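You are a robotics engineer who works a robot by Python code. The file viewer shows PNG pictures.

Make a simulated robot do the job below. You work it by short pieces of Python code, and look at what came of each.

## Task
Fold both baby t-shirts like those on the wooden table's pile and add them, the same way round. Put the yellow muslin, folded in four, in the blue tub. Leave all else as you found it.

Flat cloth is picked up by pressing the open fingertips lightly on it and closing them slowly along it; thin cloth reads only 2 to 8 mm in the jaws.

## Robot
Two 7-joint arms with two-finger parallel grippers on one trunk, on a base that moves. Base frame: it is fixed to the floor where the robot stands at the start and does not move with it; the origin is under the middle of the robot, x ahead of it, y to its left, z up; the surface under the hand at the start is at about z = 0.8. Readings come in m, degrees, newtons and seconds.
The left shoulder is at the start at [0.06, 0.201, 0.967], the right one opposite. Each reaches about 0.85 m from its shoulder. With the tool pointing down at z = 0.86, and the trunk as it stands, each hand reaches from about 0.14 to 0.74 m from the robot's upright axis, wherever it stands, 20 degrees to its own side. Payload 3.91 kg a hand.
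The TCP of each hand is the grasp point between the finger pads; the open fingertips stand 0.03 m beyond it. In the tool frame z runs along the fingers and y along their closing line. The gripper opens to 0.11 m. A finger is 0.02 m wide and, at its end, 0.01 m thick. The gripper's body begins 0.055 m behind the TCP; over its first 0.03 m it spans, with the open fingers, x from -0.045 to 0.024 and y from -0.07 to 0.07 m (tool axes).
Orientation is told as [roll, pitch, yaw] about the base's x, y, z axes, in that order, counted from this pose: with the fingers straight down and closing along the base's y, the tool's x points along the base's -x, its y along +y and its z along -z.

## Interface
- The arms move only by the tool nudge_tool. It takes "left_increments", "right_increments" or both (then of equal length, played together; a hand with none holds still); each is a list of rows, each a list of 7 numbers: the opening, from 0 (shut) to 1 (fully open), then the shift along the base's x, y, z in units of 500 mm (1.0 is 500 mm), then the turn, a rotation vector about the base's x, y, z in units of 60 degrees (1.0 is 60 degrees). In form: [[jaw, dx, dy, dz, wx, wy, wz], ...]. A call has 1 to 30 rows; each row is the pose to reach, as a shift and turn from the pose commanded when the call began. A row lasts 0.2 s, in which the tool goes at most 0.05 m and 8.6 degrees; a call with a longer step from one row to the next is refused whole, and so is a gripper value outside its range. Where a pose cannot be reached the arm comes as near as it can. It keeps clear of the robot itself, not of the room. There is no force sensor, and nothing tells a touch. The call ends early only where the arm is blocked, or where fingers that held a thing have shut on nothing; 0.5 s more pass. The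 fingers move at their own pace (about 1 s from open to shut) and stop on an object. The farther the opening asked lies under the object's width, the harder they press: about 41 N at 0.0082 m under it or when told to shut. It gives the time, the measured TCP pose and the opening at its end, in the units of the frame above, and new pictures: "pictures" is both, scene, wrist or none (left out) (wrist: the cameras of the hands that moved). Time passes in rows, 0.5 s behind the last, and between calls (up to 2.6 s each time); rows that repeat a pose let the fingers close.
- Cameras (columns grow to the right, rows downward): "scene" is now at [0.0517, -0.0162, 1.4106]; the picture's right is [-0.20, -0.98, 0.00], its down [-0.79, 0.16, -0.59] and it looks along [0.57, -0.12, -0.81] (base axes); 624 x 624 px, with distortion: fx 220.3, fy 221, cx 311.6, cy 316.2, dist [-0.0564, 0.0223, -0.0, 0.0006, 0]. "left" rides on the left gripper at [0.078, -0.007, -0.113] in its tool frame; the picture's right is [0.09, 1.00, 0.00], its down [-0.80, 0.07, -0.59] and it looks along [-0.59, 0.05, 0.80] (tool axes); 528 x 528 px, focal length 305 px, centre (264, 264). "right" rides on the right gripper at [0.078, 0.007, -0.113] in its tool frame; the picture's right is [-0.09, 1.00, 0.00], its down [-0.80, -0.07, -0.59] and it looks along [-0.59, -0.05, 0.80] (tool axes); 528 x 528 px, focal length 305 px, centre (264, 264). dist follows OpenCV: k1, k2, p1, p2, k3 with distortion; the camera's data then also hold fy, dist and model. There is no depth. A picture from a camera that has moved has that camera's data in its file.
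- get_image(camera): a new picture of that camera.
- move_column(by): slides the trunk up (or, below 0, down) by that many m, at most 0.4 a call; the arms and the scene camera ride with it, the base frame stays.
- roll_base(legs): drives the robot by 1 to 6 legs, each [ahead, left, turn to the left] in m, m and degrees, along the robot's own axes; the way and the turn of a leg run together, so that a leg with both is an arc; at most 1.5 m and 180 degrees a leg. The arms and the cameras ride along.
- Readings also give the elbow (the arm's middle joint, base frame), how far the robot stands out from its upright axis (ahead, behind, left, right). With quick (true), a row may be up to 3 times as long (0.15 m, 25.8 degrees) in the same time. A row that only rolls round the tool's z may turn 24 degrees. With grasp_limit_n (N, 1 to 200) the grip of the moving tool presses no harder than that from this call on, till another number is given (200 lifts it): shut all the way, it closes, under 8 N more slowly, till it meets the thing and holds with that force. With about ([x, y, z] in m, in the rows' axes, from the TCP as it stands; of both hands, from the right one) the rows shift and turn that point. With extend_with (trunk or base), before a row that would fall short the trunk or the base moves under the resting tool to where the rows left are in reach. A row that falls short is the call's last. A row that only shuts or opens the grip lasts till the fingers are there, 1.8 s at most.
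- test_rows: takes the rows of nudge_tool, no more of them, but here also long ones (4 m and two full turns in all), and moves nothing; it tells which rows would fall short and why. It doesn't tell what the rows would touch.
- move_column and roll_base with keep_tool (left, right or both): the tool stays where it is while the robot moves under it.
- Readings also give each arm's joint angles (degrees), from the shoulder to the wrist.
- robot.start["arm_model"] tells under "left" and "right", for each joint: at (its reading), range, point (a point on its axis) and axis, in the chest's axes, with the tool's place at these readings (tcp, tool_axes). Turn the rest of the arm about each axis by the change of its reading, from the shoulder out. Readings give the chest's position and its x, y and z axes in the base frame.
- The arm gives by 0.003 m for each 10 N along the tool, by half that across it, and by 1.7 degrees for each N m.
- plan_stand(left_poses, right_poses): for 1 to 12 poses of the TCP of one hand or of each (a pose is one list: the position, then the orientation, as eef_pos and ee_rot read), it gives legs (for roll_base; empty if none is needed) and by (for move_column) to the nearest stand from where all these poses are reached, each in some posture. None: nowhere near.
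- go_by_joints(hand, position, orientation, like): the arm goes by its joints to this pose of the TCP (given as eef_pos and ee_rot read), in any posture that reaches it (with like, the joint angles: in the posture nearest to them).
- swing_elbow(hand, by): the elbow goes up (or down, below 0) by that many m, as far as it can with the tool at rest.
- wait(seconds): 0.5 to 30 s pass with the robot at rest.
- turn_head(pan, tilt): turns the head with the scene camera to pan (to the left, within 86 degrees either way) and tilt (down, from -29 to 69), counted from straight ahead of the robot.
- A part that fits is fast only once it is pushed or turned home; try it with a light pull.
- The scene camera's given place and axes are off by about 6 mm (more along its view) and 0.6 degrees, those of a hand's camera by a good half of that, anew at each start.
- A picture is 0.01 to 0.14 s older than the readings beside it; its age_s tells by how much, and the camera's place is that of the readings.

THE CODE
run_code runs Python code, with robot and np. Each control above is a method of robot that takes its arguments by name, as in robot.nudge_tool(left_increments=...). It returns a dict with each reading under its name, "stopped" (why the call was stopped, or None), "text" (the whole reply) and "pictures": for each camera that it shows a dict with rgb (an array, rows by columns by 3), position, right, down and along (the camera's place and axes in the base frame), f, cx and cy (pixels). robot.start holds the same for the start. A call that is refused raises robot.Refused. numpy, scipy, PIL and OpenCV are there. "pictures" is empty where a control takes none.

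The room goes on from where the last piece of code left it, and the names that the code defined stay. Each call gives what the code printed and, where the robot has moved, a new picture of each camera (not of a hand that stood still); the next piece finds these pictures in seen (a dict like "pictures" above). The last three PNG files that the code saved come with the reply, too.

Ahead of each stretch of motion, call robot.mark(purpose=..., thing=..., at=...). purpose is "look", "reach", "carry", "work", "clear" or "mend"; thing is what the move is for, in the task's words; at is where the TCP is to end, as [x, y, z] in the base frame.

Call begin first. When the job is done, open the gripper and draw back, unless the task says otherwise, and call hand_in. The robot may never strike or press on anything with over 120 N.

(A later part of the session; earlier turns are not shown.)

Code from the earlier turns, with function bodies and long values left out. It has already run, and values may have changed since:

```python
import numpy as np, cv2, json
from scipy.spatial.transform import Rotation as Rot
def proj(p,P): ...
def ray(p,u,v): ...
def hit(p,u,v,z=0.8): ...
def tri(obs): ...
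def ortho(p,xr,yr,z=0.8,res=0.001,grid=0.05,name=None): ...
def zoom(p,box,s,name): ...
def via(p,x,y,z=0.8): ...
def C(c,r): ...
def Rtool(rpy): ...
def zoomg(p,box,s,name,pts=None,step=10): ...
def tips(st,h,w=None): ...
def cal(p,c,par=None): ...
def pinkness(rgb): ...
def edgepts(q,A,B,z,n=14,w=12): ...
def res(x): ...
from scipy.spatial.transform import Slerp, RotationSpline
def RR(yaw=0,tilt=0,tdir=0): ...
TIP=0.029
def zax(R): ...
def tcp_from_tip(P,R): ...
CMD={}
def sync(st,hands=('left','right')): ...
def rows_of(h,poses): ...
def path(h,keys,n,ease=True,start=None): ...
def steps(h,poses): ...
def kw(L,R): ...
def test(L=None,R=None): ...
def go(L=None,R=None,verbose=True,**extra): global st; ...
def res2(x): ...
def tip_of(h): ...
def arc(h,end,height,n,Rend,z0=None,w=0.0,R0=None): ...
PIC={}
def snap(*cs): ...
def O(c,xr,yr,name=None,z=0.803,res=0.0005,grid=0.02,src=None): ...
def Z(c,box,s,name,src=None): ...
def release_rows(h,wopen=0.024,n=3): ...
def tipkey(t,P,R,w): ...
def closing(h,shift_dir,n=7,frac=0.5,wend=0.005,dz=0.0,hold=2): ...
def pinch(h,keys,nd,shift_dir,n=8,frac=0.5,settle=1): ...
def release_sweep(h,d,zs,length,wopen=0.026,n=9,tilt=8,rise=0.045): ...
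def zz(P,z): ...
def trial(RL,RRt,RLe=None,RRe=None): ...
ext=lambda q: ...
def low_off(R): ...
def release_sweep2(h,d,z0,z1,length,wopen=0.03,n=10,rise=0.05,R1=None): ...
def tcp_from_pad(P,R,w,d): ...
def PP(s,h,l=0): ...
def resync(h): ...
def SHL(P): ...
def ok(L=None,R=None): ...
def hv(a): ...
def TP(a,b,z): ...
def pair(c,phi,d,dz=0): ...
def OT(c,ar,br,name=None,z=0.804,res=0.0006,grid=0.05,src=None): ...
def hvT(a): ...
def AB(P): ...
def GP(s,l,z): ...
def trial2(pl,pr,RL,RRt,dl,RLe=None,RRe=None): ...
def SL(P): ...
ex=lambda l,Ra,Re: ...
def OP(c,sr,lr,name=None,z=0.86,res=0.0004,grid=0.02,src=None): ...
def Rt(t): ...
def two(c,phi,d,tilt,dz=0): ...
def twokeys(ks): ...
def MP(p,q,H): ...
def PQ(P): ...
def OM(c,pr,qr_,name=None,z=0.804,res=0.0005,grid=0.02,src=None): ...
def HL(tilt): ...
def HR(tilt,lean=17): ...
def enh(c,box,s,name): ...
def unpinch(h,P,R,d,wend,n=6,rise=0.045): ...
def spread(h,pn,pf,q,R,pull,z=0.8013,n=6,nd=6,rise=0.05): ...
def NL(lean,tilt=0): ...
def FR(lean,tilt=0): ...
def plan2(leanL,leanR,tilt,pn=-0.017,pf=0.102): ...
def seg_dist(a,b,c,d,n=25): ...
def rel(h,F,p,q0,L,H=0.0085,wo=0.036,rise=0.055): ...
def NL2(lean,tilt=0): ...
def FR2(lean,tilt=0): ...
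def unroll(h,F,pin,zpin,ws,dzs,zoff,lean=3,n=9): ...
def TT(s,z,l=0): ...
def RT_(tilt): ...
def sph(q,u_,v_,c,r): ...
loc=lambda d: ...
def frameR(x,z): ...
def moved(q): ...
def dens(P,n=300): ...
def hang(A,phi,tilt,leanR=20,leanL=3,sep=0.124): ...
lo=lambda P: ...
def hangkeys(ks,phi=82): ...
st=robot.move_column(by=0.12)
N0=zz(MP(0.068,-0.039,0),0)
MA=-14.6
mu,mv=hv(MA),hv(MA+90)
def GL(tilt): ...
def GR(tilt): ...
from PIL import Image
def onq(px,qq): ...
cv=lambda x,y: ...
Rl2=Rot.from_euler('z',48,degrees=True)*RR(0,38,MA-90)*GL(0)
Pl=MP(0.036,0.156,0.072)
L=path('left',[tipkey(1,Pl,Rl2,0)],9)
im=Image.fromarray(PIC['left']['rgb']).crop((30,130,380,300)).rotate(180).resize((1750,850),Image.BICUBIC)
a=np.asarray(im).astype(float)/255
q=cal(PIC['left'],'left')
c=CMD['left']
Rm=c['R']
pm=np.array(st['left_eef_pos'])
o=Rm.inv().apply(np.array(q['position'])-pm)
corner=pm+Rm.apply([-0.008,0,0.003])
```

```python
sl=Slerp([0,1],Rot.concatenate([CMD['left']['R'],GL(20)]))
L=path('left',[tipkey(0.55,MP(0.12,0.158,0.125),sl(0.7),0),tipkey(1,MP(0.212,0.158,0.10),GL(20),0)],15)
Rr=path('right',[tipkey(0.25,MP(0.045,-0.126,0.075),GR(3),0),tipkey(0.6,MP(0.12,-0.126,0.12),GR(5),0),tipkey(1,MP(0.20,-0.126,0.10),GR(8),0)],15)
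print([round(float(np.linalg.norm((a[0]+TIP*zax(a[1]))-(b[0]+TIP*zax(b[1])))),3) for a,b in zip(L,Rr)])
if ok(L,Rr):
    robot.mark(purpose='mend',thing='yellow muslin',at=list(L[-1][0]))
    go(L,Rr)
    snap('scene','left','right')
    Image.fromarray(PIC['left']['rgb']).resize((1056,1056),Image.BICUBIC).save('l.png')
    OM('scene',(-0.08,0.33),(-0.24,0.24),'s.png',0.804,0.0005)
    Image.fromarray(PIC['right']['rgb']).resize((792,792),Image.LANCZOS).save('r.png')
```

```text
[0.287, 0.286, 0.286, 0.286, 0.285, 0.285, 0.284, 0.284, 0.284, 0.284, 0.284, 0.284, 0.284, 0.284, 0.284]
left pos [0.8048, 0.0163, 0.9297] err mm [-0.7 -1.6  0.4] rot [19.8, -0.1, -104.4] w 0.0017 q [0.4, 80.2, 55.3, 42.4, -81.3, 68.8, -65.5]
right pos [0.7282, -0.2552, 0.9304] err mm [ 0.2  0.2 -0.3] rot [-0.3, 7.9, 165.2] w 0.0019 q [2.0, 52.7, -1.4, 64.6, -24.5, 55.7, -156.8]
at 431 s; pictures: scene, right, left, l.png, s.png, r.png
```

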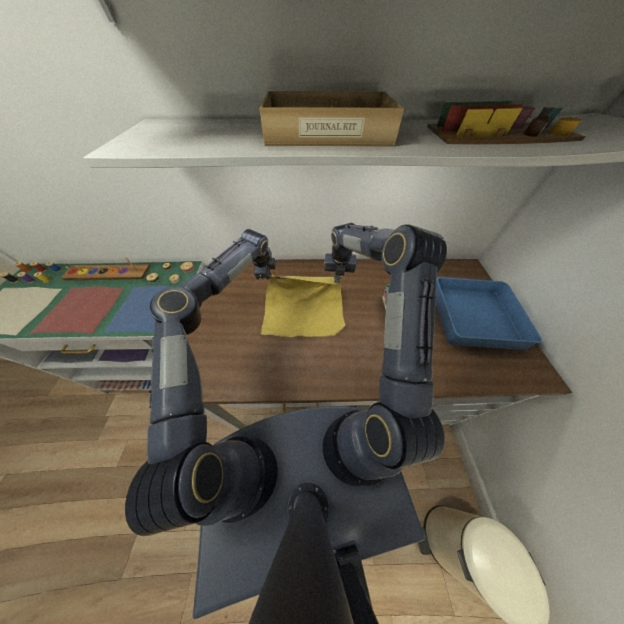

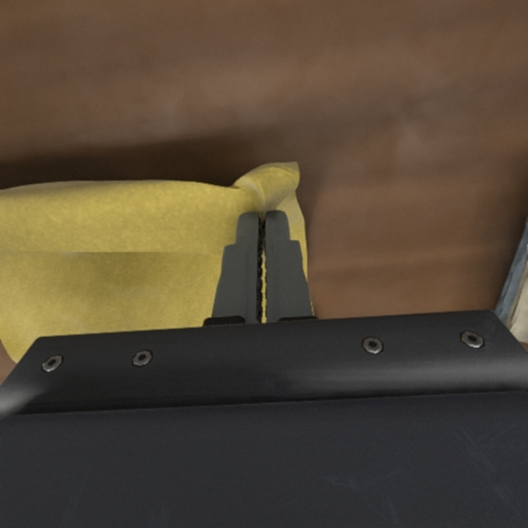

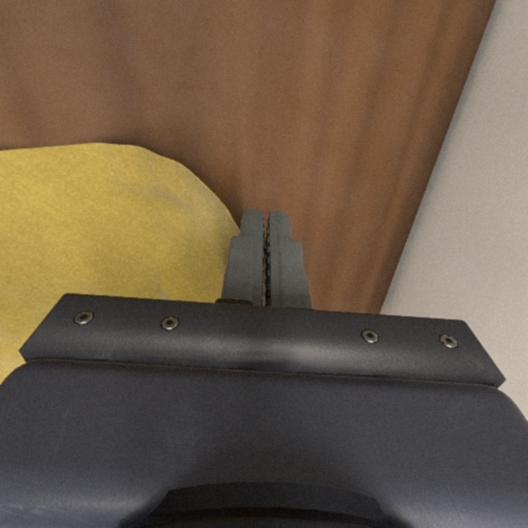

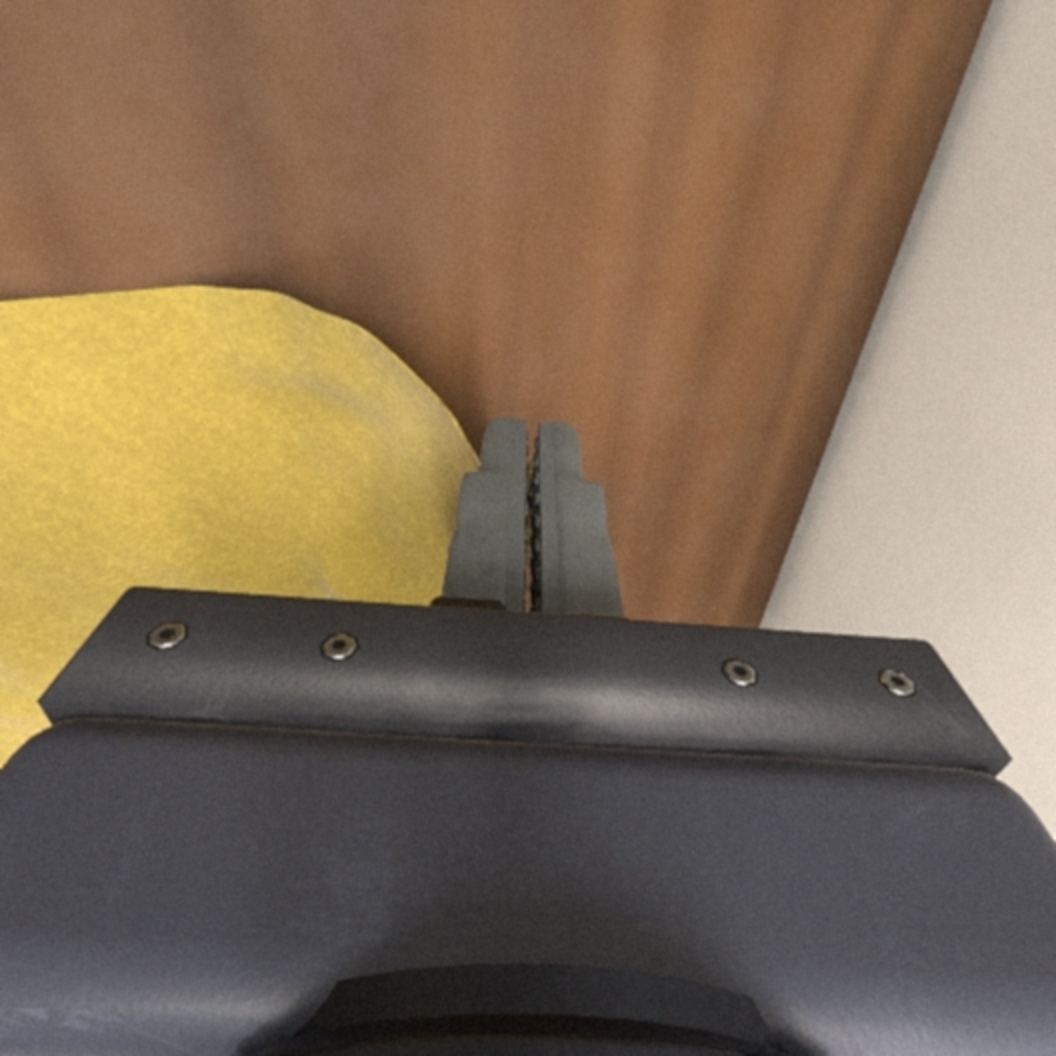

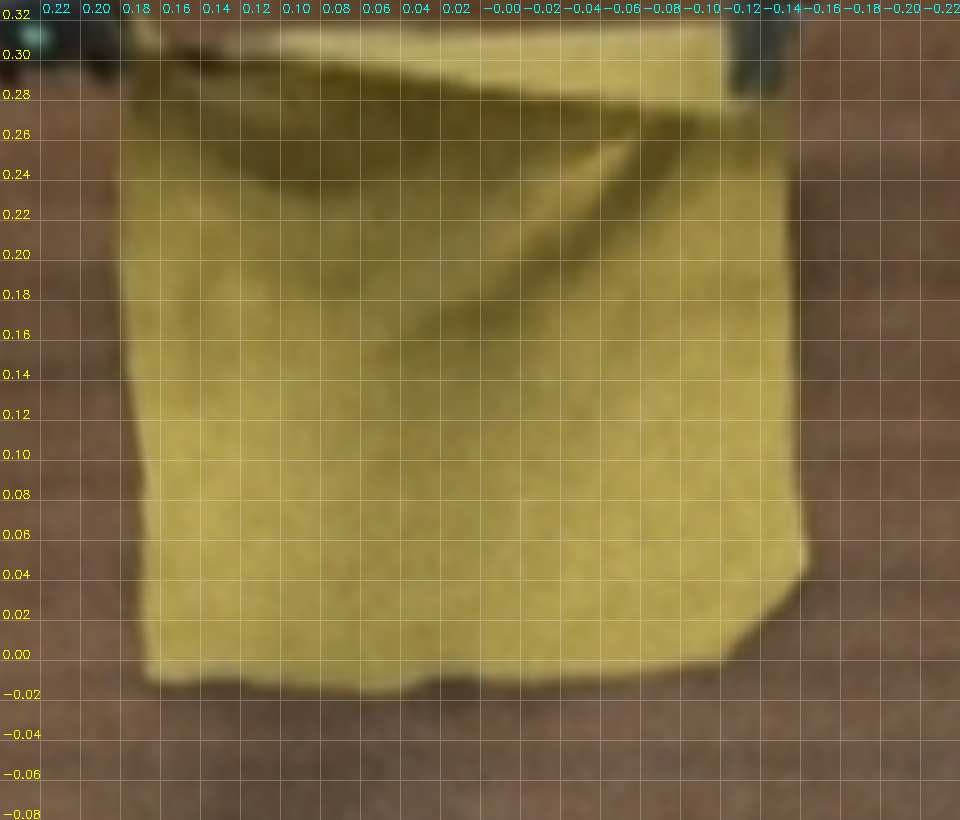

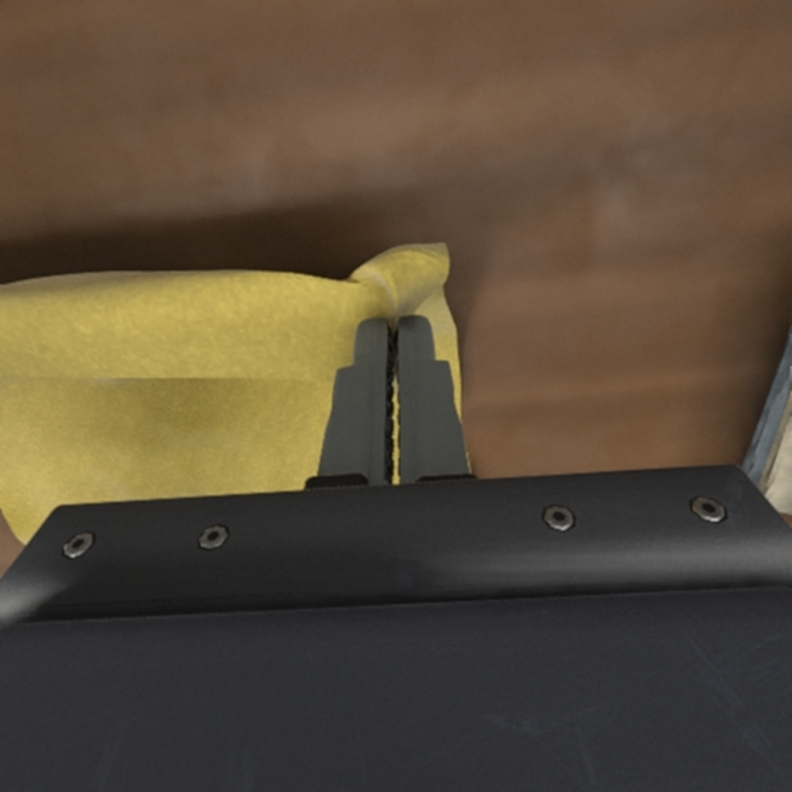

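```python
ql_=cal(PIC['left'],'left'); qs_=cal(PIC['scene'],'scene')
def mask(rgb):
    a=rgb.astype(float); return (a[...,1]>a[...,2]*1.5)&(a[...,1]>a[...,0]*0.8)
import cv2
from scipy.ndimage import map_coordinates
a=PIC['scene']['rgb'].astype(float); Y=(a[...,1]/np.maximum(a[...,0],1))
pts=[(2,300),(100,292),(200,285),(280,292),(360,326),(420,376),(455,416),(480,465)]
out=[]
for x,y in pts:
    d=ray(ql_,x/2,y/2); o=np.array(ql_['position']); ts=np.linspace(0.13,0.33,400); P=o+ts[:,None]*d; P=P[P[:,2]>0.80]
    uv=np.array([proj(qs_,p_) for p_ in P]); v=map_coordinates(Y,[uv[:,1],uv[:,0]],order=1)
    qq=(P-N0)@mv; i=np.argmax((v>0.84)&(qq<0.2)) if ((v>0.84)&(qq<0.2)).any() else len(P)-1
    out.append(PQ(P[i]))
out=np.array(out); print(out)
print(PQ(tip_of('left')))
enh('scene',(250,260,360,345),10,'s.png')
OM('left',(0.0,0.3),(0.0,0.24),'l.png',0.804,0.0004)
```

```text
[[ 0.073   0.1691  0.0015]
 [ 0.0986  0.1704 -0.0016]
 [ 0.1284  0.1737  0.0028]
 [ 0.1527  0.1737  0.0112]
 [ 0.175   0.1705  0.0363]
 [ 0.1903  0.1605  0.0539]
 [ 0.1843  0.1802  0.1207]
 [ 0.1883  0.1715  0.1268]]
[0.212 0.158 0.1  ]
at 431 s; pictures: s.png, l.png
```

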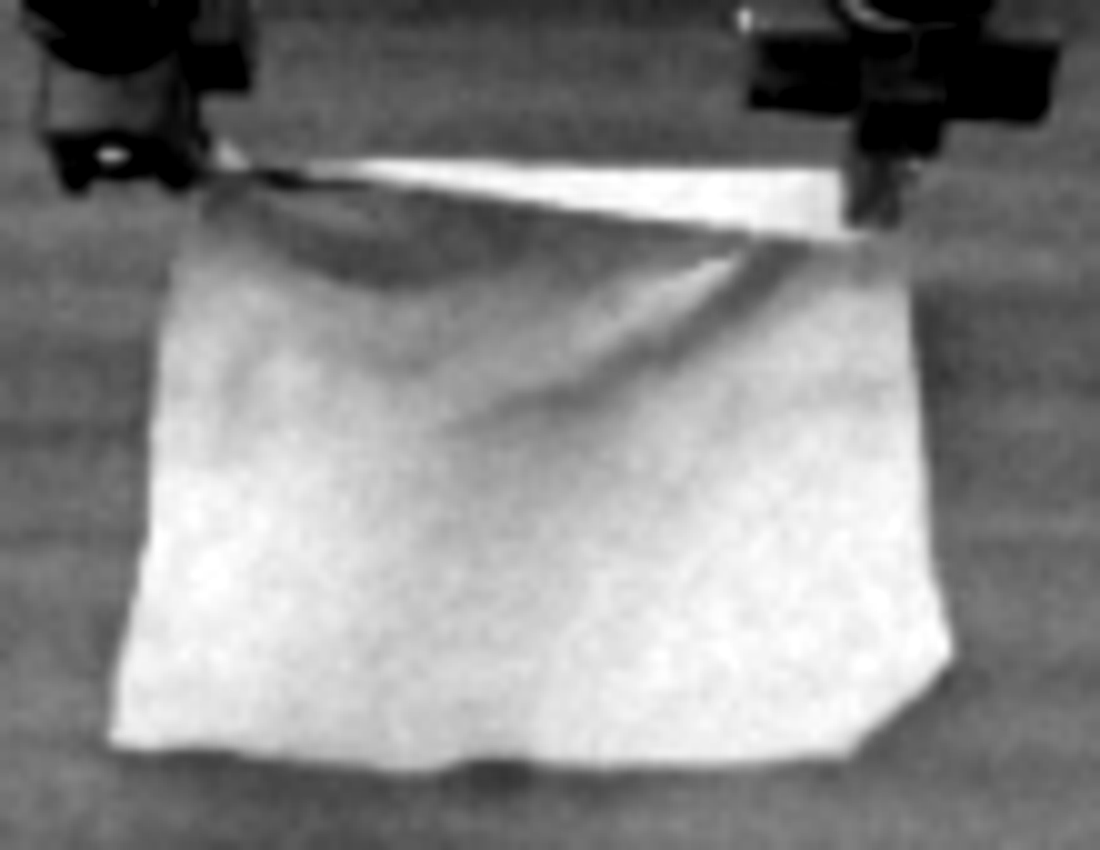

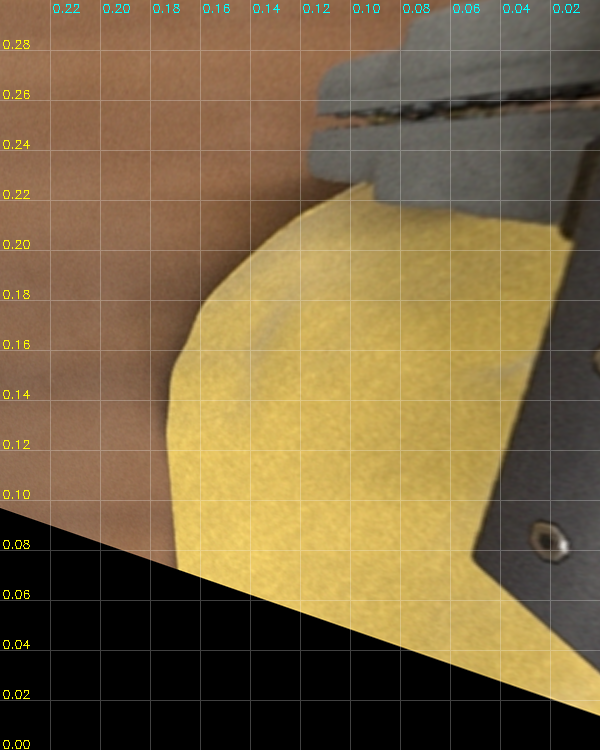

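```python
L=path('left',[tipkey(0.4,MP(0.125,0.166,0.092),GL(24),0),tipkey(0.75,MP(0.042,0.170,0.055),GL(28),0),tipkey(1,MP(0.003,0.171,0.013),GL(30),0)],15)
Rr=path('right',[tipkey(0.4,MP(0.128,-0.126,0.100),GR(6),0),tipkey(0.75,MP(0.048,-0.126,0.062),GR(3),0),tipkey(1,MP(0.012,-0.126,0.014),GR(2),0)],15)
if ok(L,Rr):
    robot.mark(purpose='work',thing='yellow muslin',at=list(L[-1][0]))
    go(L,Rr)
    snap('scene','left','right')
    OM('scene',(-0.08,0.22),(-0.24,0.24),'s.png',0.804,0.0005)
    OM('left',(-0.06,0.2),(0.0,0.24),'l.png',0.804,0.0004)
    OM('right',(-0.06,0.14),(-0.22,0.05),'r.png',0.804,0.0004)
```

```text
left pos [0.6003, 0.0809, 0.8417] err mm [-1.8 -3.4  1.6] rot [29.8, -0.6, -105.2] w 0.0017 q [27.1, 67.2, 47.7, 111.7, -119.5, 51.8, -11.4]
right pos [0.5491, -0.2063, 0.8459] err mm [0.1 2.5 0.9] rot [-0.4, 1.9, 165.6] w 0.0019 q [-3.9, 44.8, -8.1, 106.5, -30.1, 29.6, -141.4]
at 434 s; pictures: scene, right, left, s.png, l.png, r.png
```

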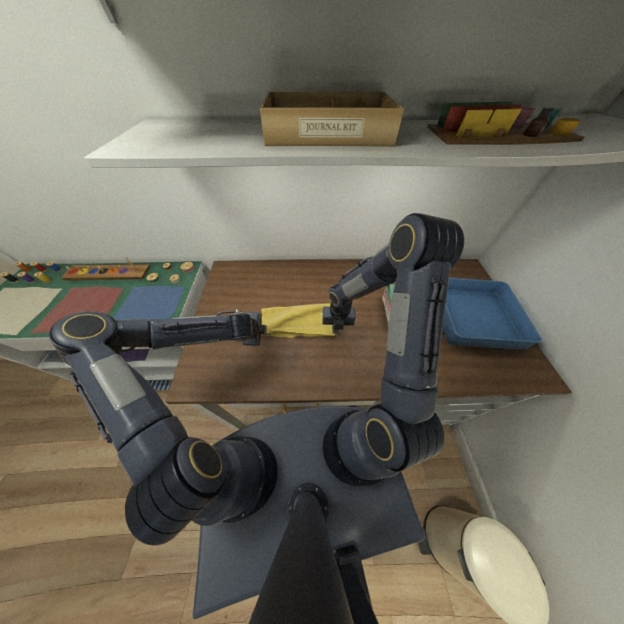

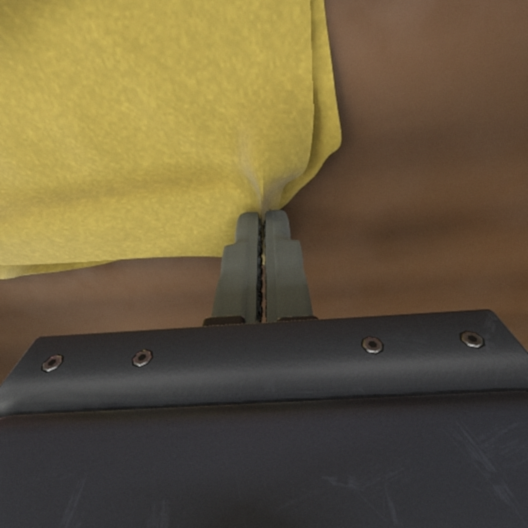

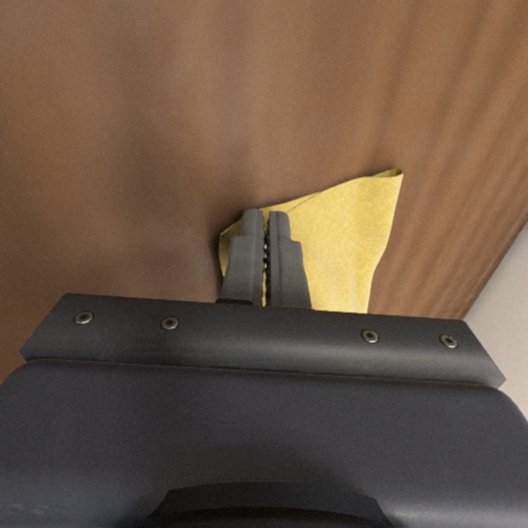

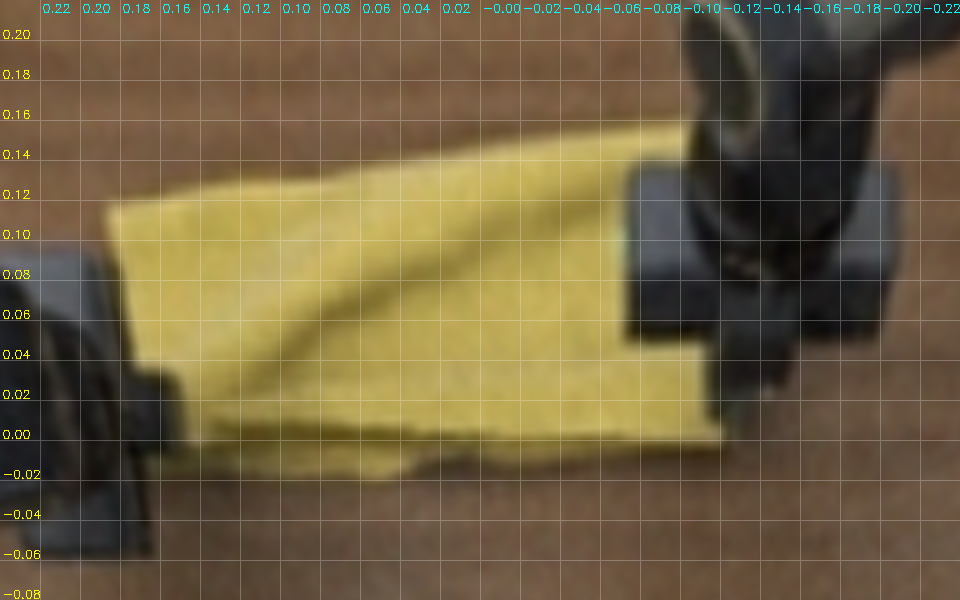

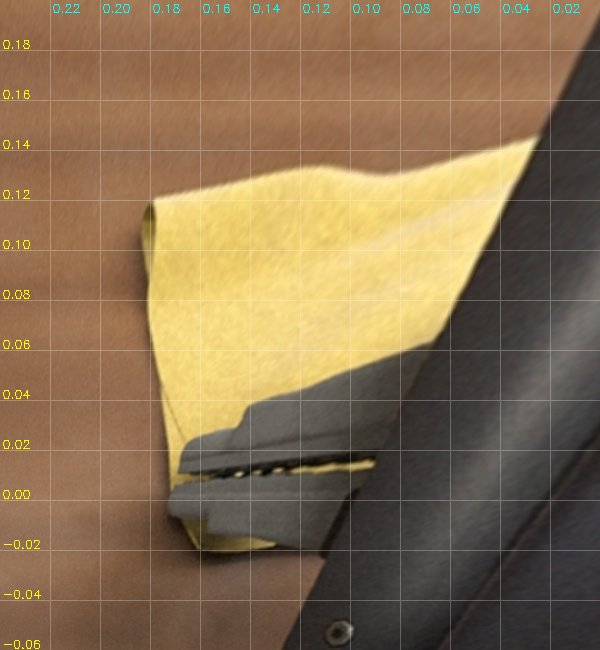

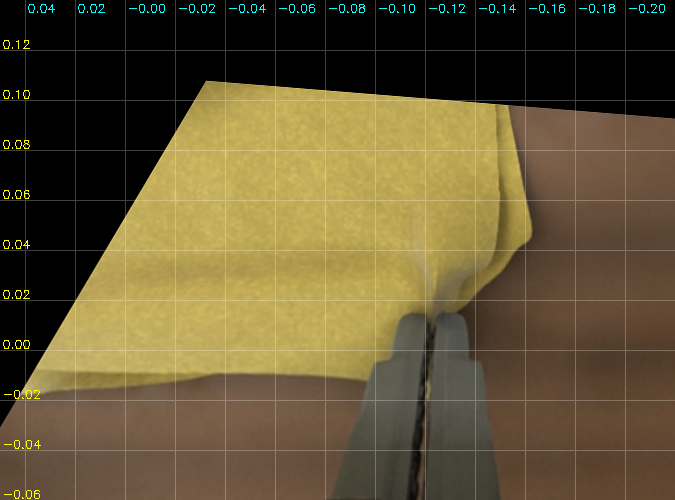

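```python
Rr=unpinch('right',zz(MP(0.012,-0.125,0),0.8040+low_off(GR(2))),GR(2),-mv,0.052,n=6,rise=0.05)
Rl=GL(30); yl=Rl.apply([0,1,0.]); yl=yl if yl@mu>0 else -yl
L=path('left',[tipkey(1,MP(0.003,0.165,0.010),Rl,0)],3); p0=np.array(L[-1][0])
L+=[(p0+yl*w_/2,Rl,w_) for w_ in np.linspace(0,0.03,6)[1:]]
L+=[L[-1]]
L+=path('left',[(0.4,L[-1][0]+mv*0.025+[0,0,0.008],Rl,0.03),tipkey(1,MP(0.03,0.195,0.075),GL(8),0.045)],6,start=L[-1])
print(len(L),len(Rr))
if ok(L,Rr):
    robot.mark(purpose='clear',thing='yellow muslin',at=list(L[-1][0]))
    go(L,Rr)
    snap('scene','left','right')
    OM('scene',(-0.08,0.22),(-0.24,0.24),'s.png',0.804,0.0005)
    OM('left',(-0.06,0.2),(0.0,0.24),'l.png',0.804,0.0003)
    OM('right',(-0.06,0.17),(-0.22,0.05),'r.png',0.804,0.0003)
```

```text
15 15
left pos [0.6436, 0.0975, 0.9073] err mm [-0.8 -0.6  1.6] rot [8.0, -0.2, -104.8] w 0.0454 q [19.8, 63.3, 52.8, 87.1, -75.3, 68.3, -49.0]
right pos [0.5426, -0.2319, 0.8838] err mm [-0.4  0.1  0.5] rot [0.1, 1.7, 165.6] w 0.0522 q [-2.0, 37.6, -7.4, 107.8, -28.6, 35.0, -146.2]
at 437 s; pictures: scene, right, left, s.png, l.png, r.png
```

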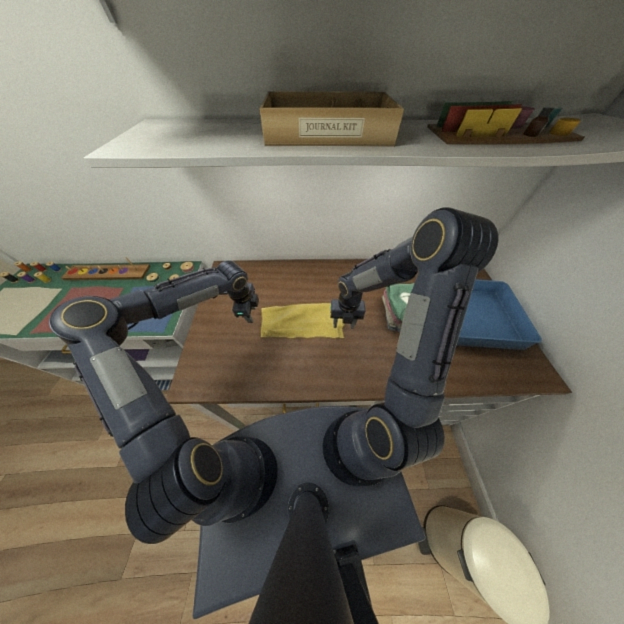

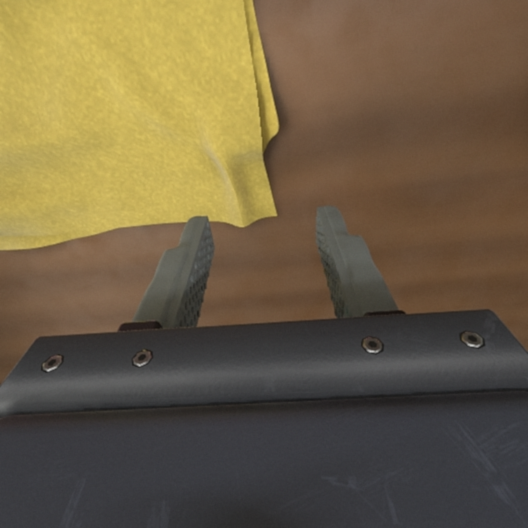

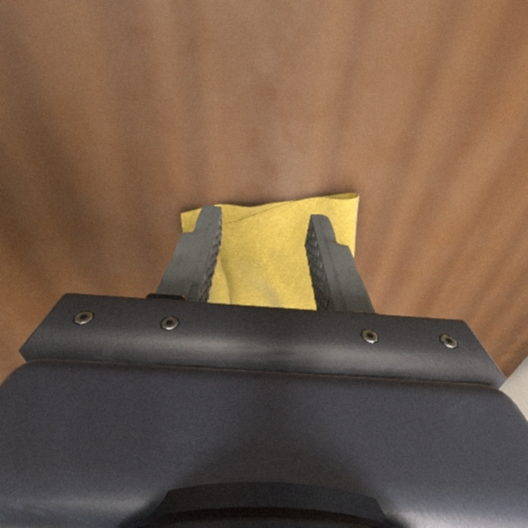

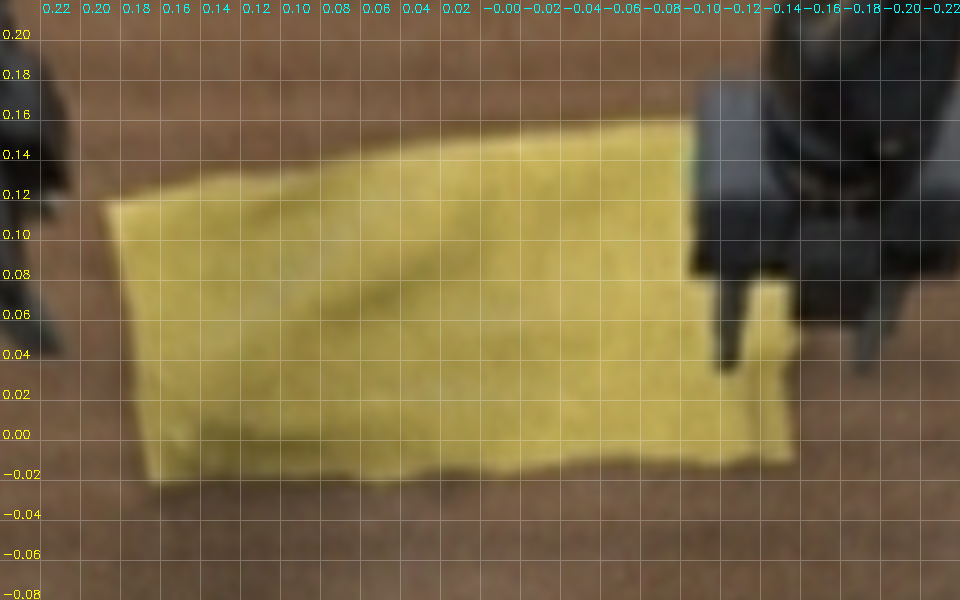

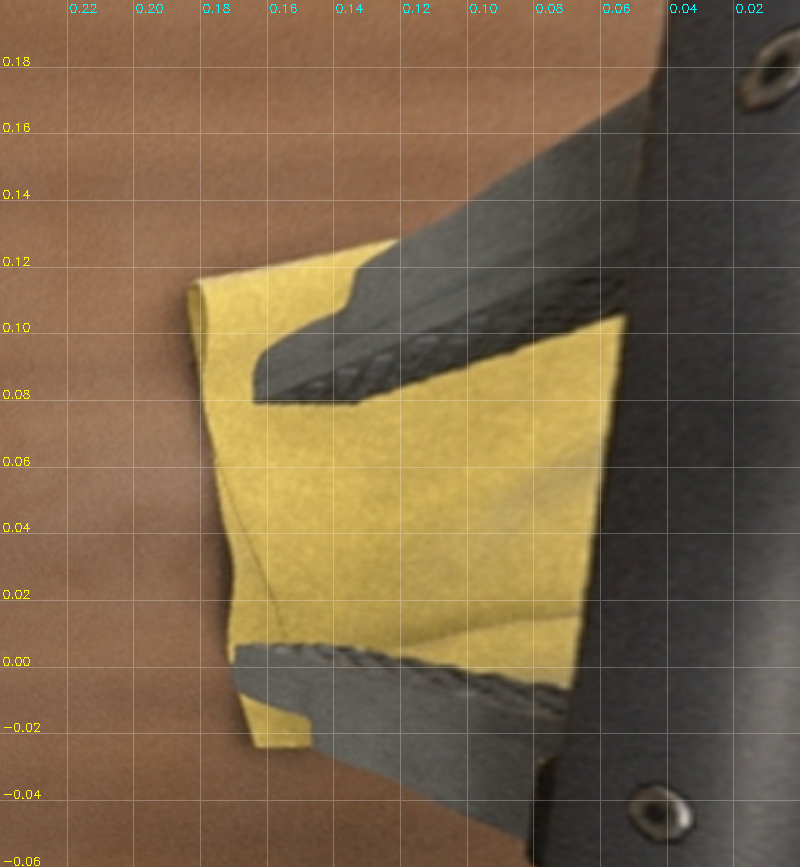

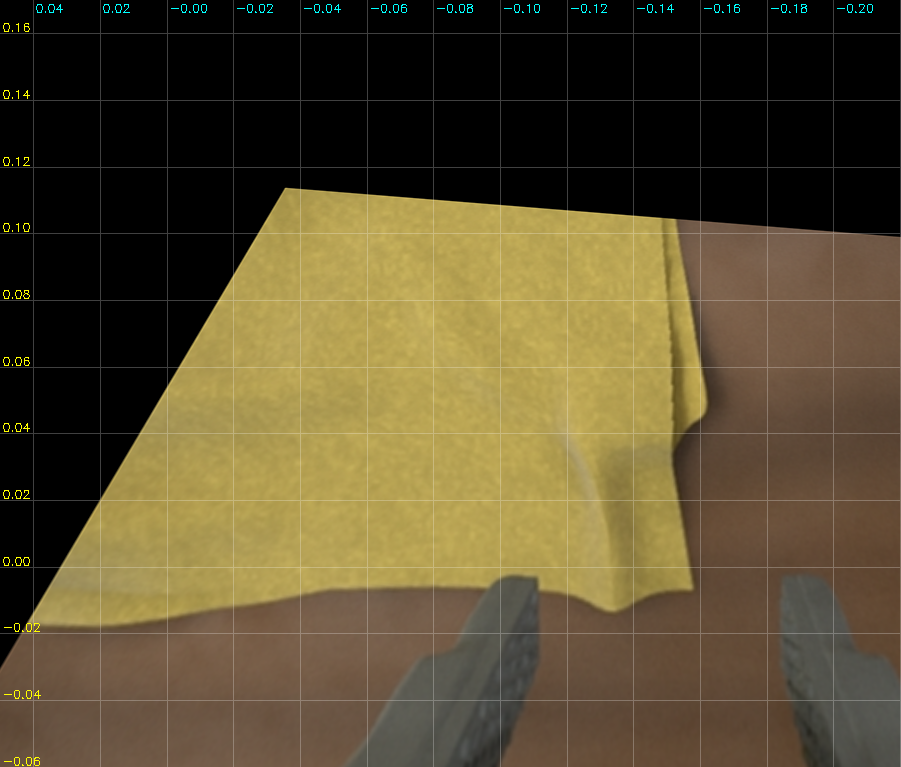

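```python
enh('left',(165,175,375,320),6,'l.png')
enh('scene',(250,290,360,350),10,'s.png')
Z('left',(165,175,375,320),6,'r.png')
```

```text
at 437 s; pictures: l.png, s.png, r.png
```

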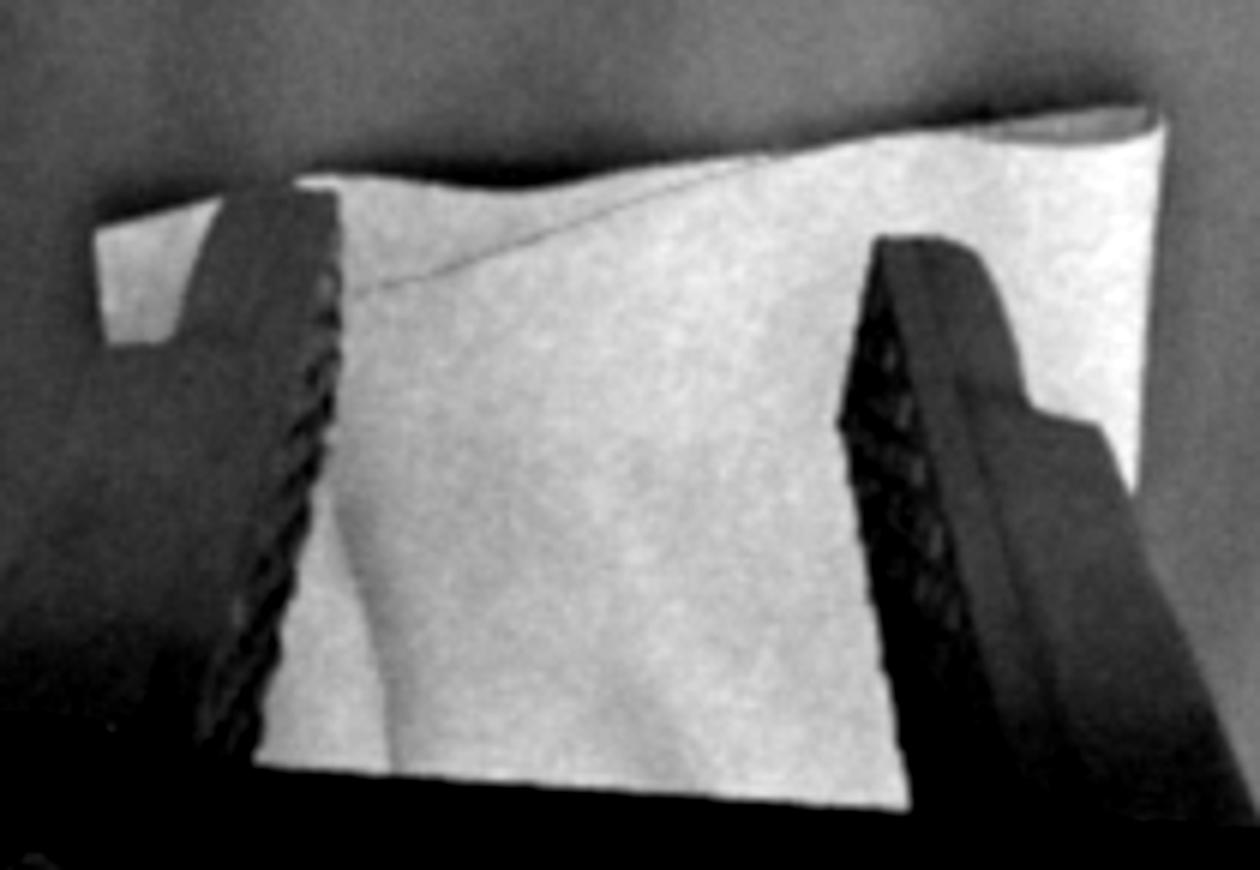

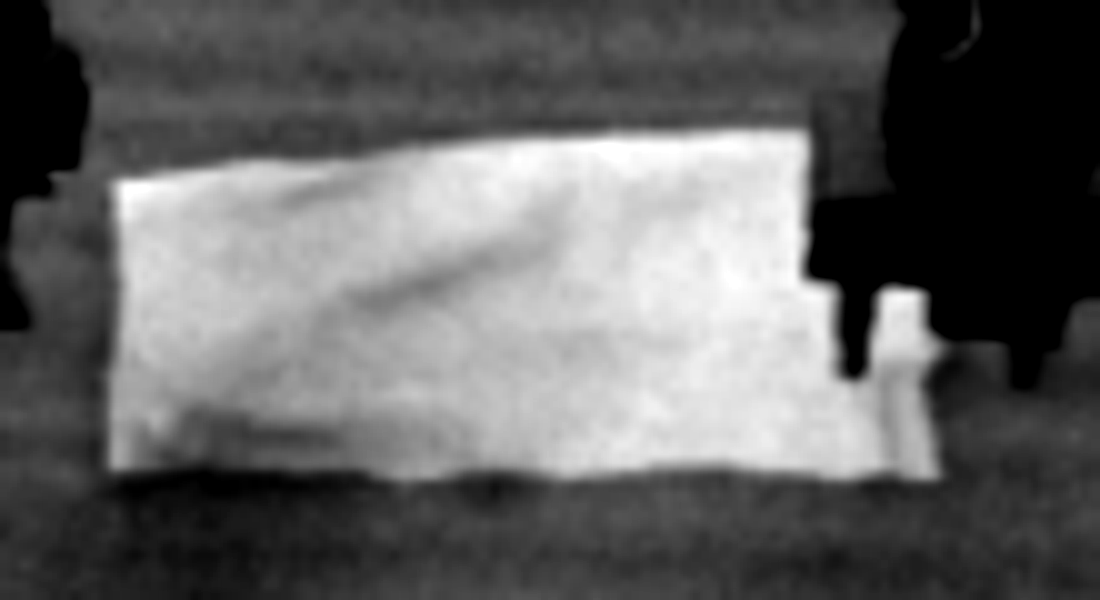

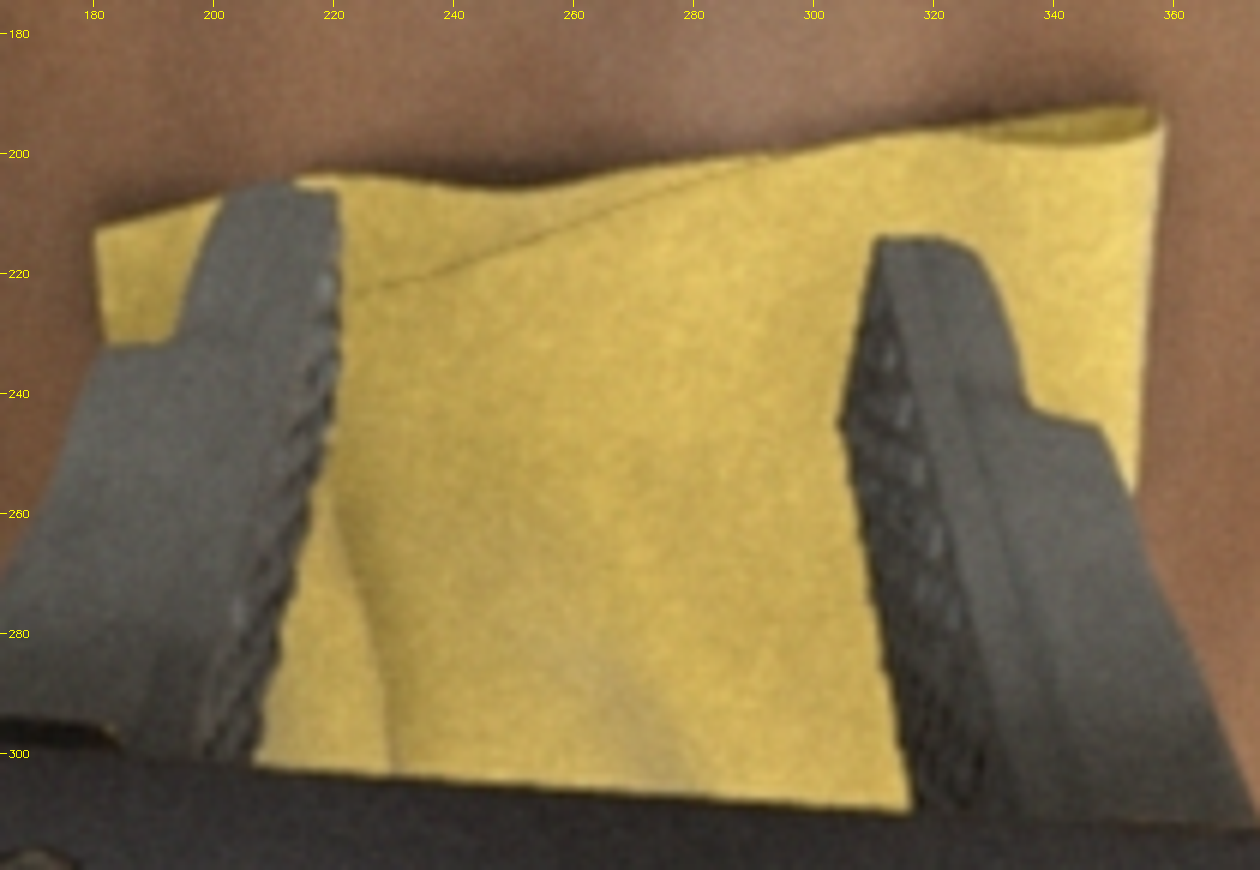

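```python
L=path('left',[tipkey(1,MP(0.022,0.085,0.06),GL(0),0.05)],6)
Rr=path('right',[tipkey(1,MP(0.115,-0.140,0.06),GR(3),0.05)],6)
if ok(L,Rr):
    robot.mark(purpose='reach',thing='yellow muslin',at=list(L[-1][0]))
    go(L,Rr)
    snap('scene','left','right')
    OM('left',(-0.06,0.16),(0.02,0.22),'l.png',0.804,0.00022)
    enh('left',(150,60,400,260),5,'s.png')
    OM('right',(-0.06,0.2),(-0.22,0.05),'r.png',0.804,0.0003)
```

```text
left pos [0.6114, -0.0079, 0.8913] err mm [-1.5 -0.5  0.3] rot [0.2, 0.0, -104.8] w 0.0485 q [5.1, 72.0, 51.0, 79.3, -71.4, 75.3, -41.2]
right pos [0.6443, -0.248, 0.8908] err mm [-0.4  0.2 -0.2] rot [0.0, 2.8, 165.6] w 0.0492 q [2.4, 47.1, -3.1, 84.4, -25.4, 46.9, -153.3]
at 439 s; pictures: scene, right, left, l.png, s.png, r.png
```

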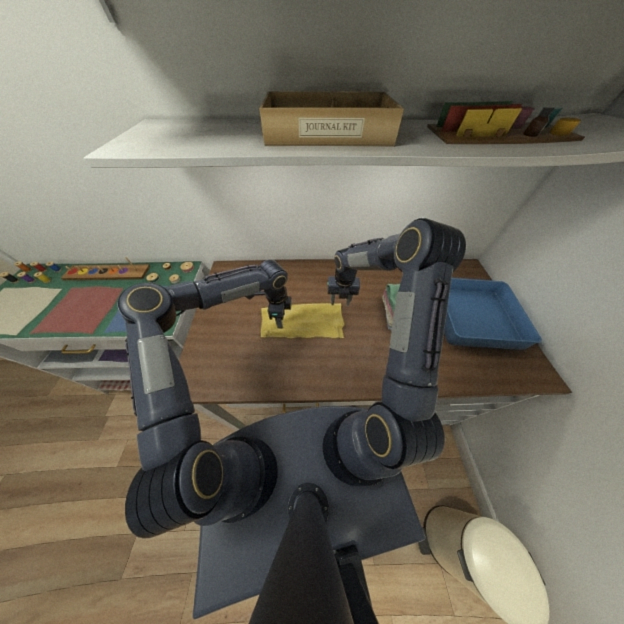

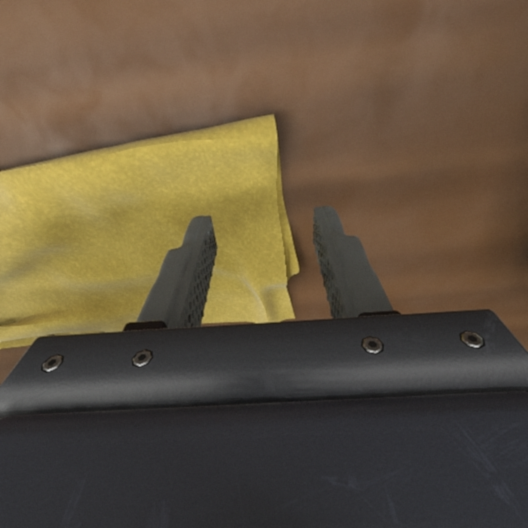

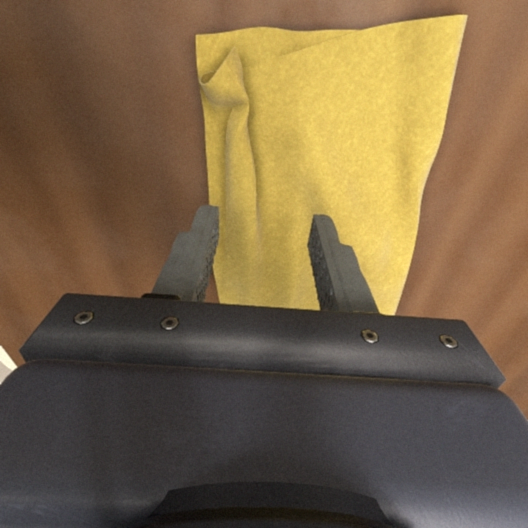

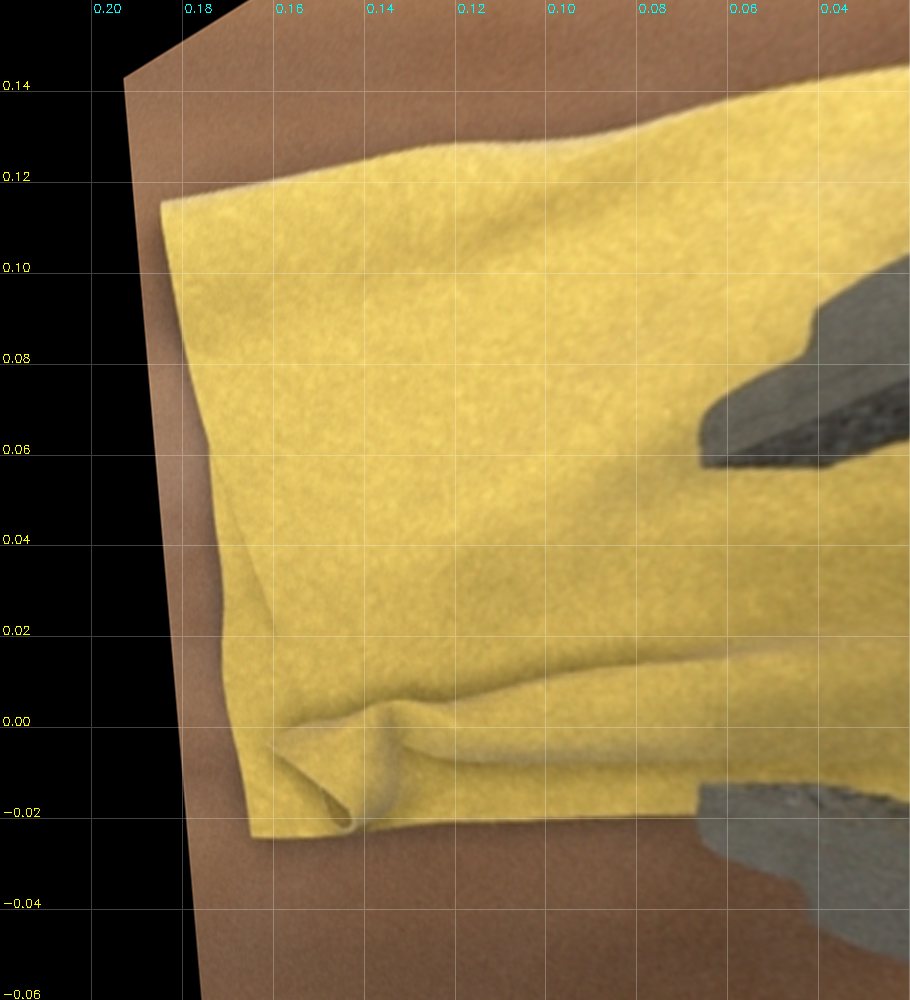

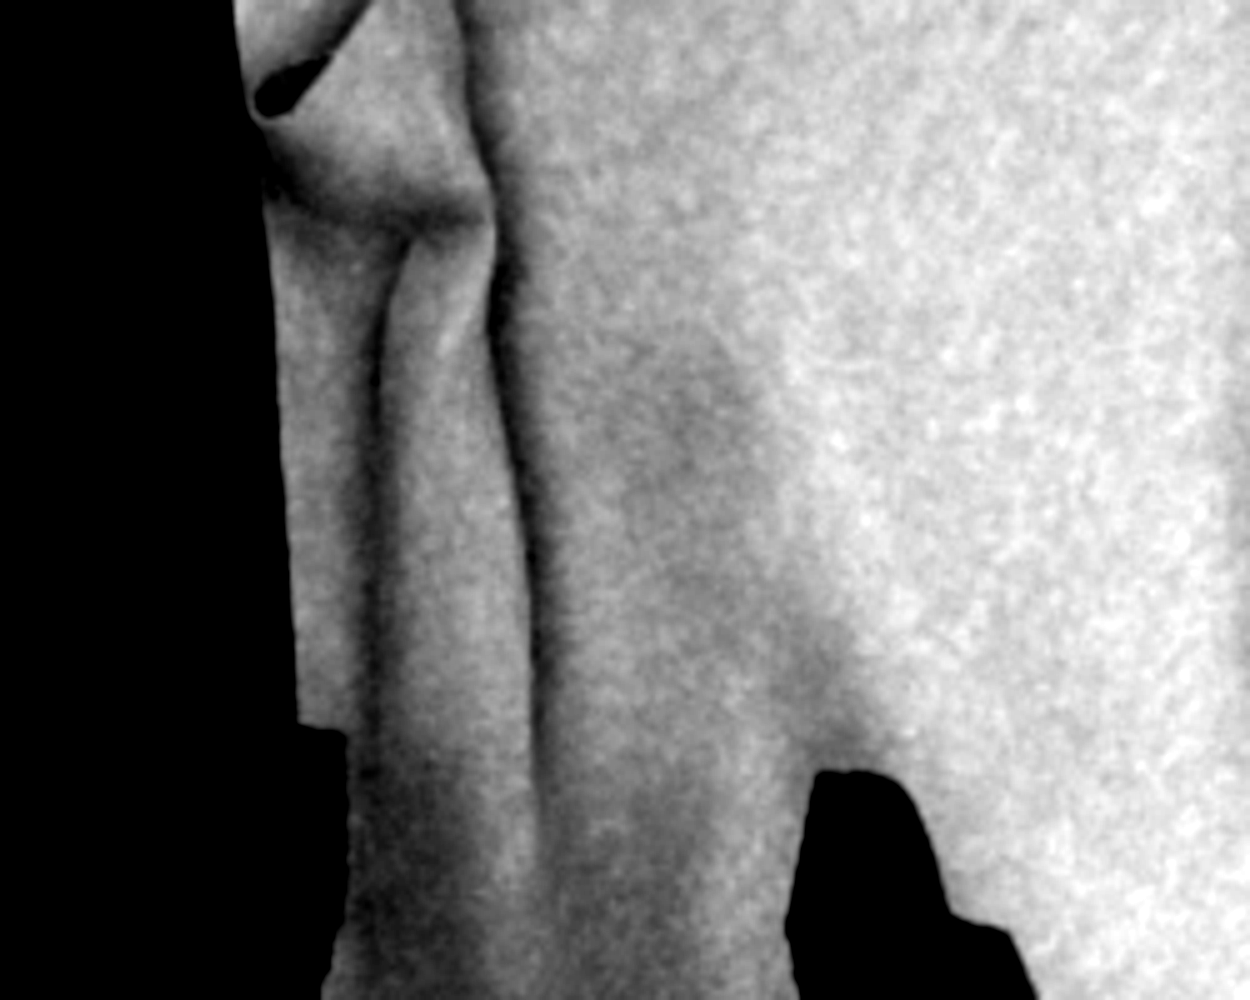

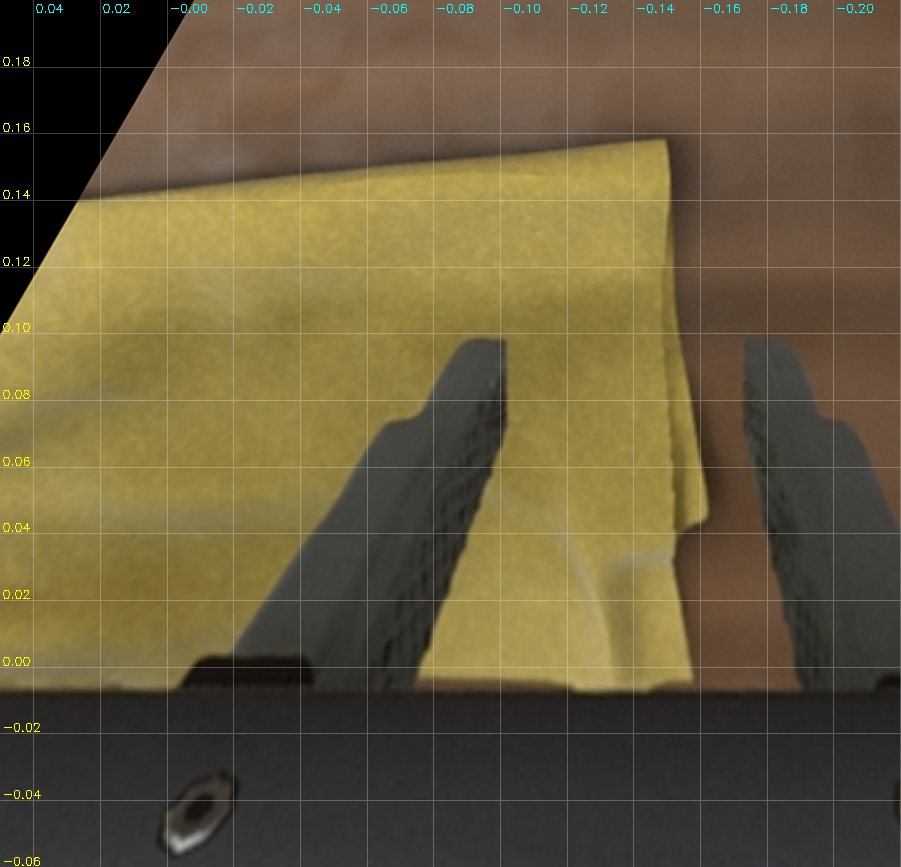

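```python
Rl=GL(0); Rg=GR(1)
Pl=zz(MP(0.0025,0.120,0),0.8036); Pr=zz(MP(0.002,-0.134,0),0.8018)
L=pinch('left',[tipkey(0.65,Pl+[0,0,0.025],Rl,0.027),tipkey(1,Pl,Rl,0.027)],9,-mu,n=5,frac=0.4)
Rr=pinch('right',[tipkey(0.65,Pr+[0,0,0.025],Rg,0.034),tipkey(1,Pr,Rg,0.034)],9,mv,n=5,frac=0.0)
L+=[L[-1]]; Rr+=[Rr[-1]]
L+=path('left',[tipkey(1,MP(0.018,0.122,0.045),Rl,0)],4,start=L[-1])
Rr+=path('right',[tipkey(1,MP(0.02,-0.130,0.045),Rg,0)],4,start=Rr[-1])
if ok(L,Rr):
    robot.mark(purpose='mend',thing='yellow muslin',at=list(L[-1][0]))
    go(L,Rr)
    snap('scene','left','right')
    OM('scene',(-0.08,0.22),(-0.24,0.24),'s.png',0.804,0.0005)
    Z('left',(130,60,450,320),3.5,'l.png')
    Z('right',(60,40,400,320),3,'r.png')
```

```text
left pos [0.6175, 0.0291, 0.8762] err mm [-0.8 -0.3  0.2] rot [-0.2, -0.1, -104.8] w 0.0019 q [10.2, 71.6, 50.7, 81.2, -72.7, 74.1, -44.2]
right pos [0.5559, -0.2146, 0.876] err mm [-0.3  0.2  0. ] rot [-0.1, 0.9, 165.5] w 0.0021 q [-2.9, 41.0, -6.2, 104.5, -27.9, 36.3, -144.6]
at 445 s; pictures: scene, right, left, s.png, l.png, r.png
```

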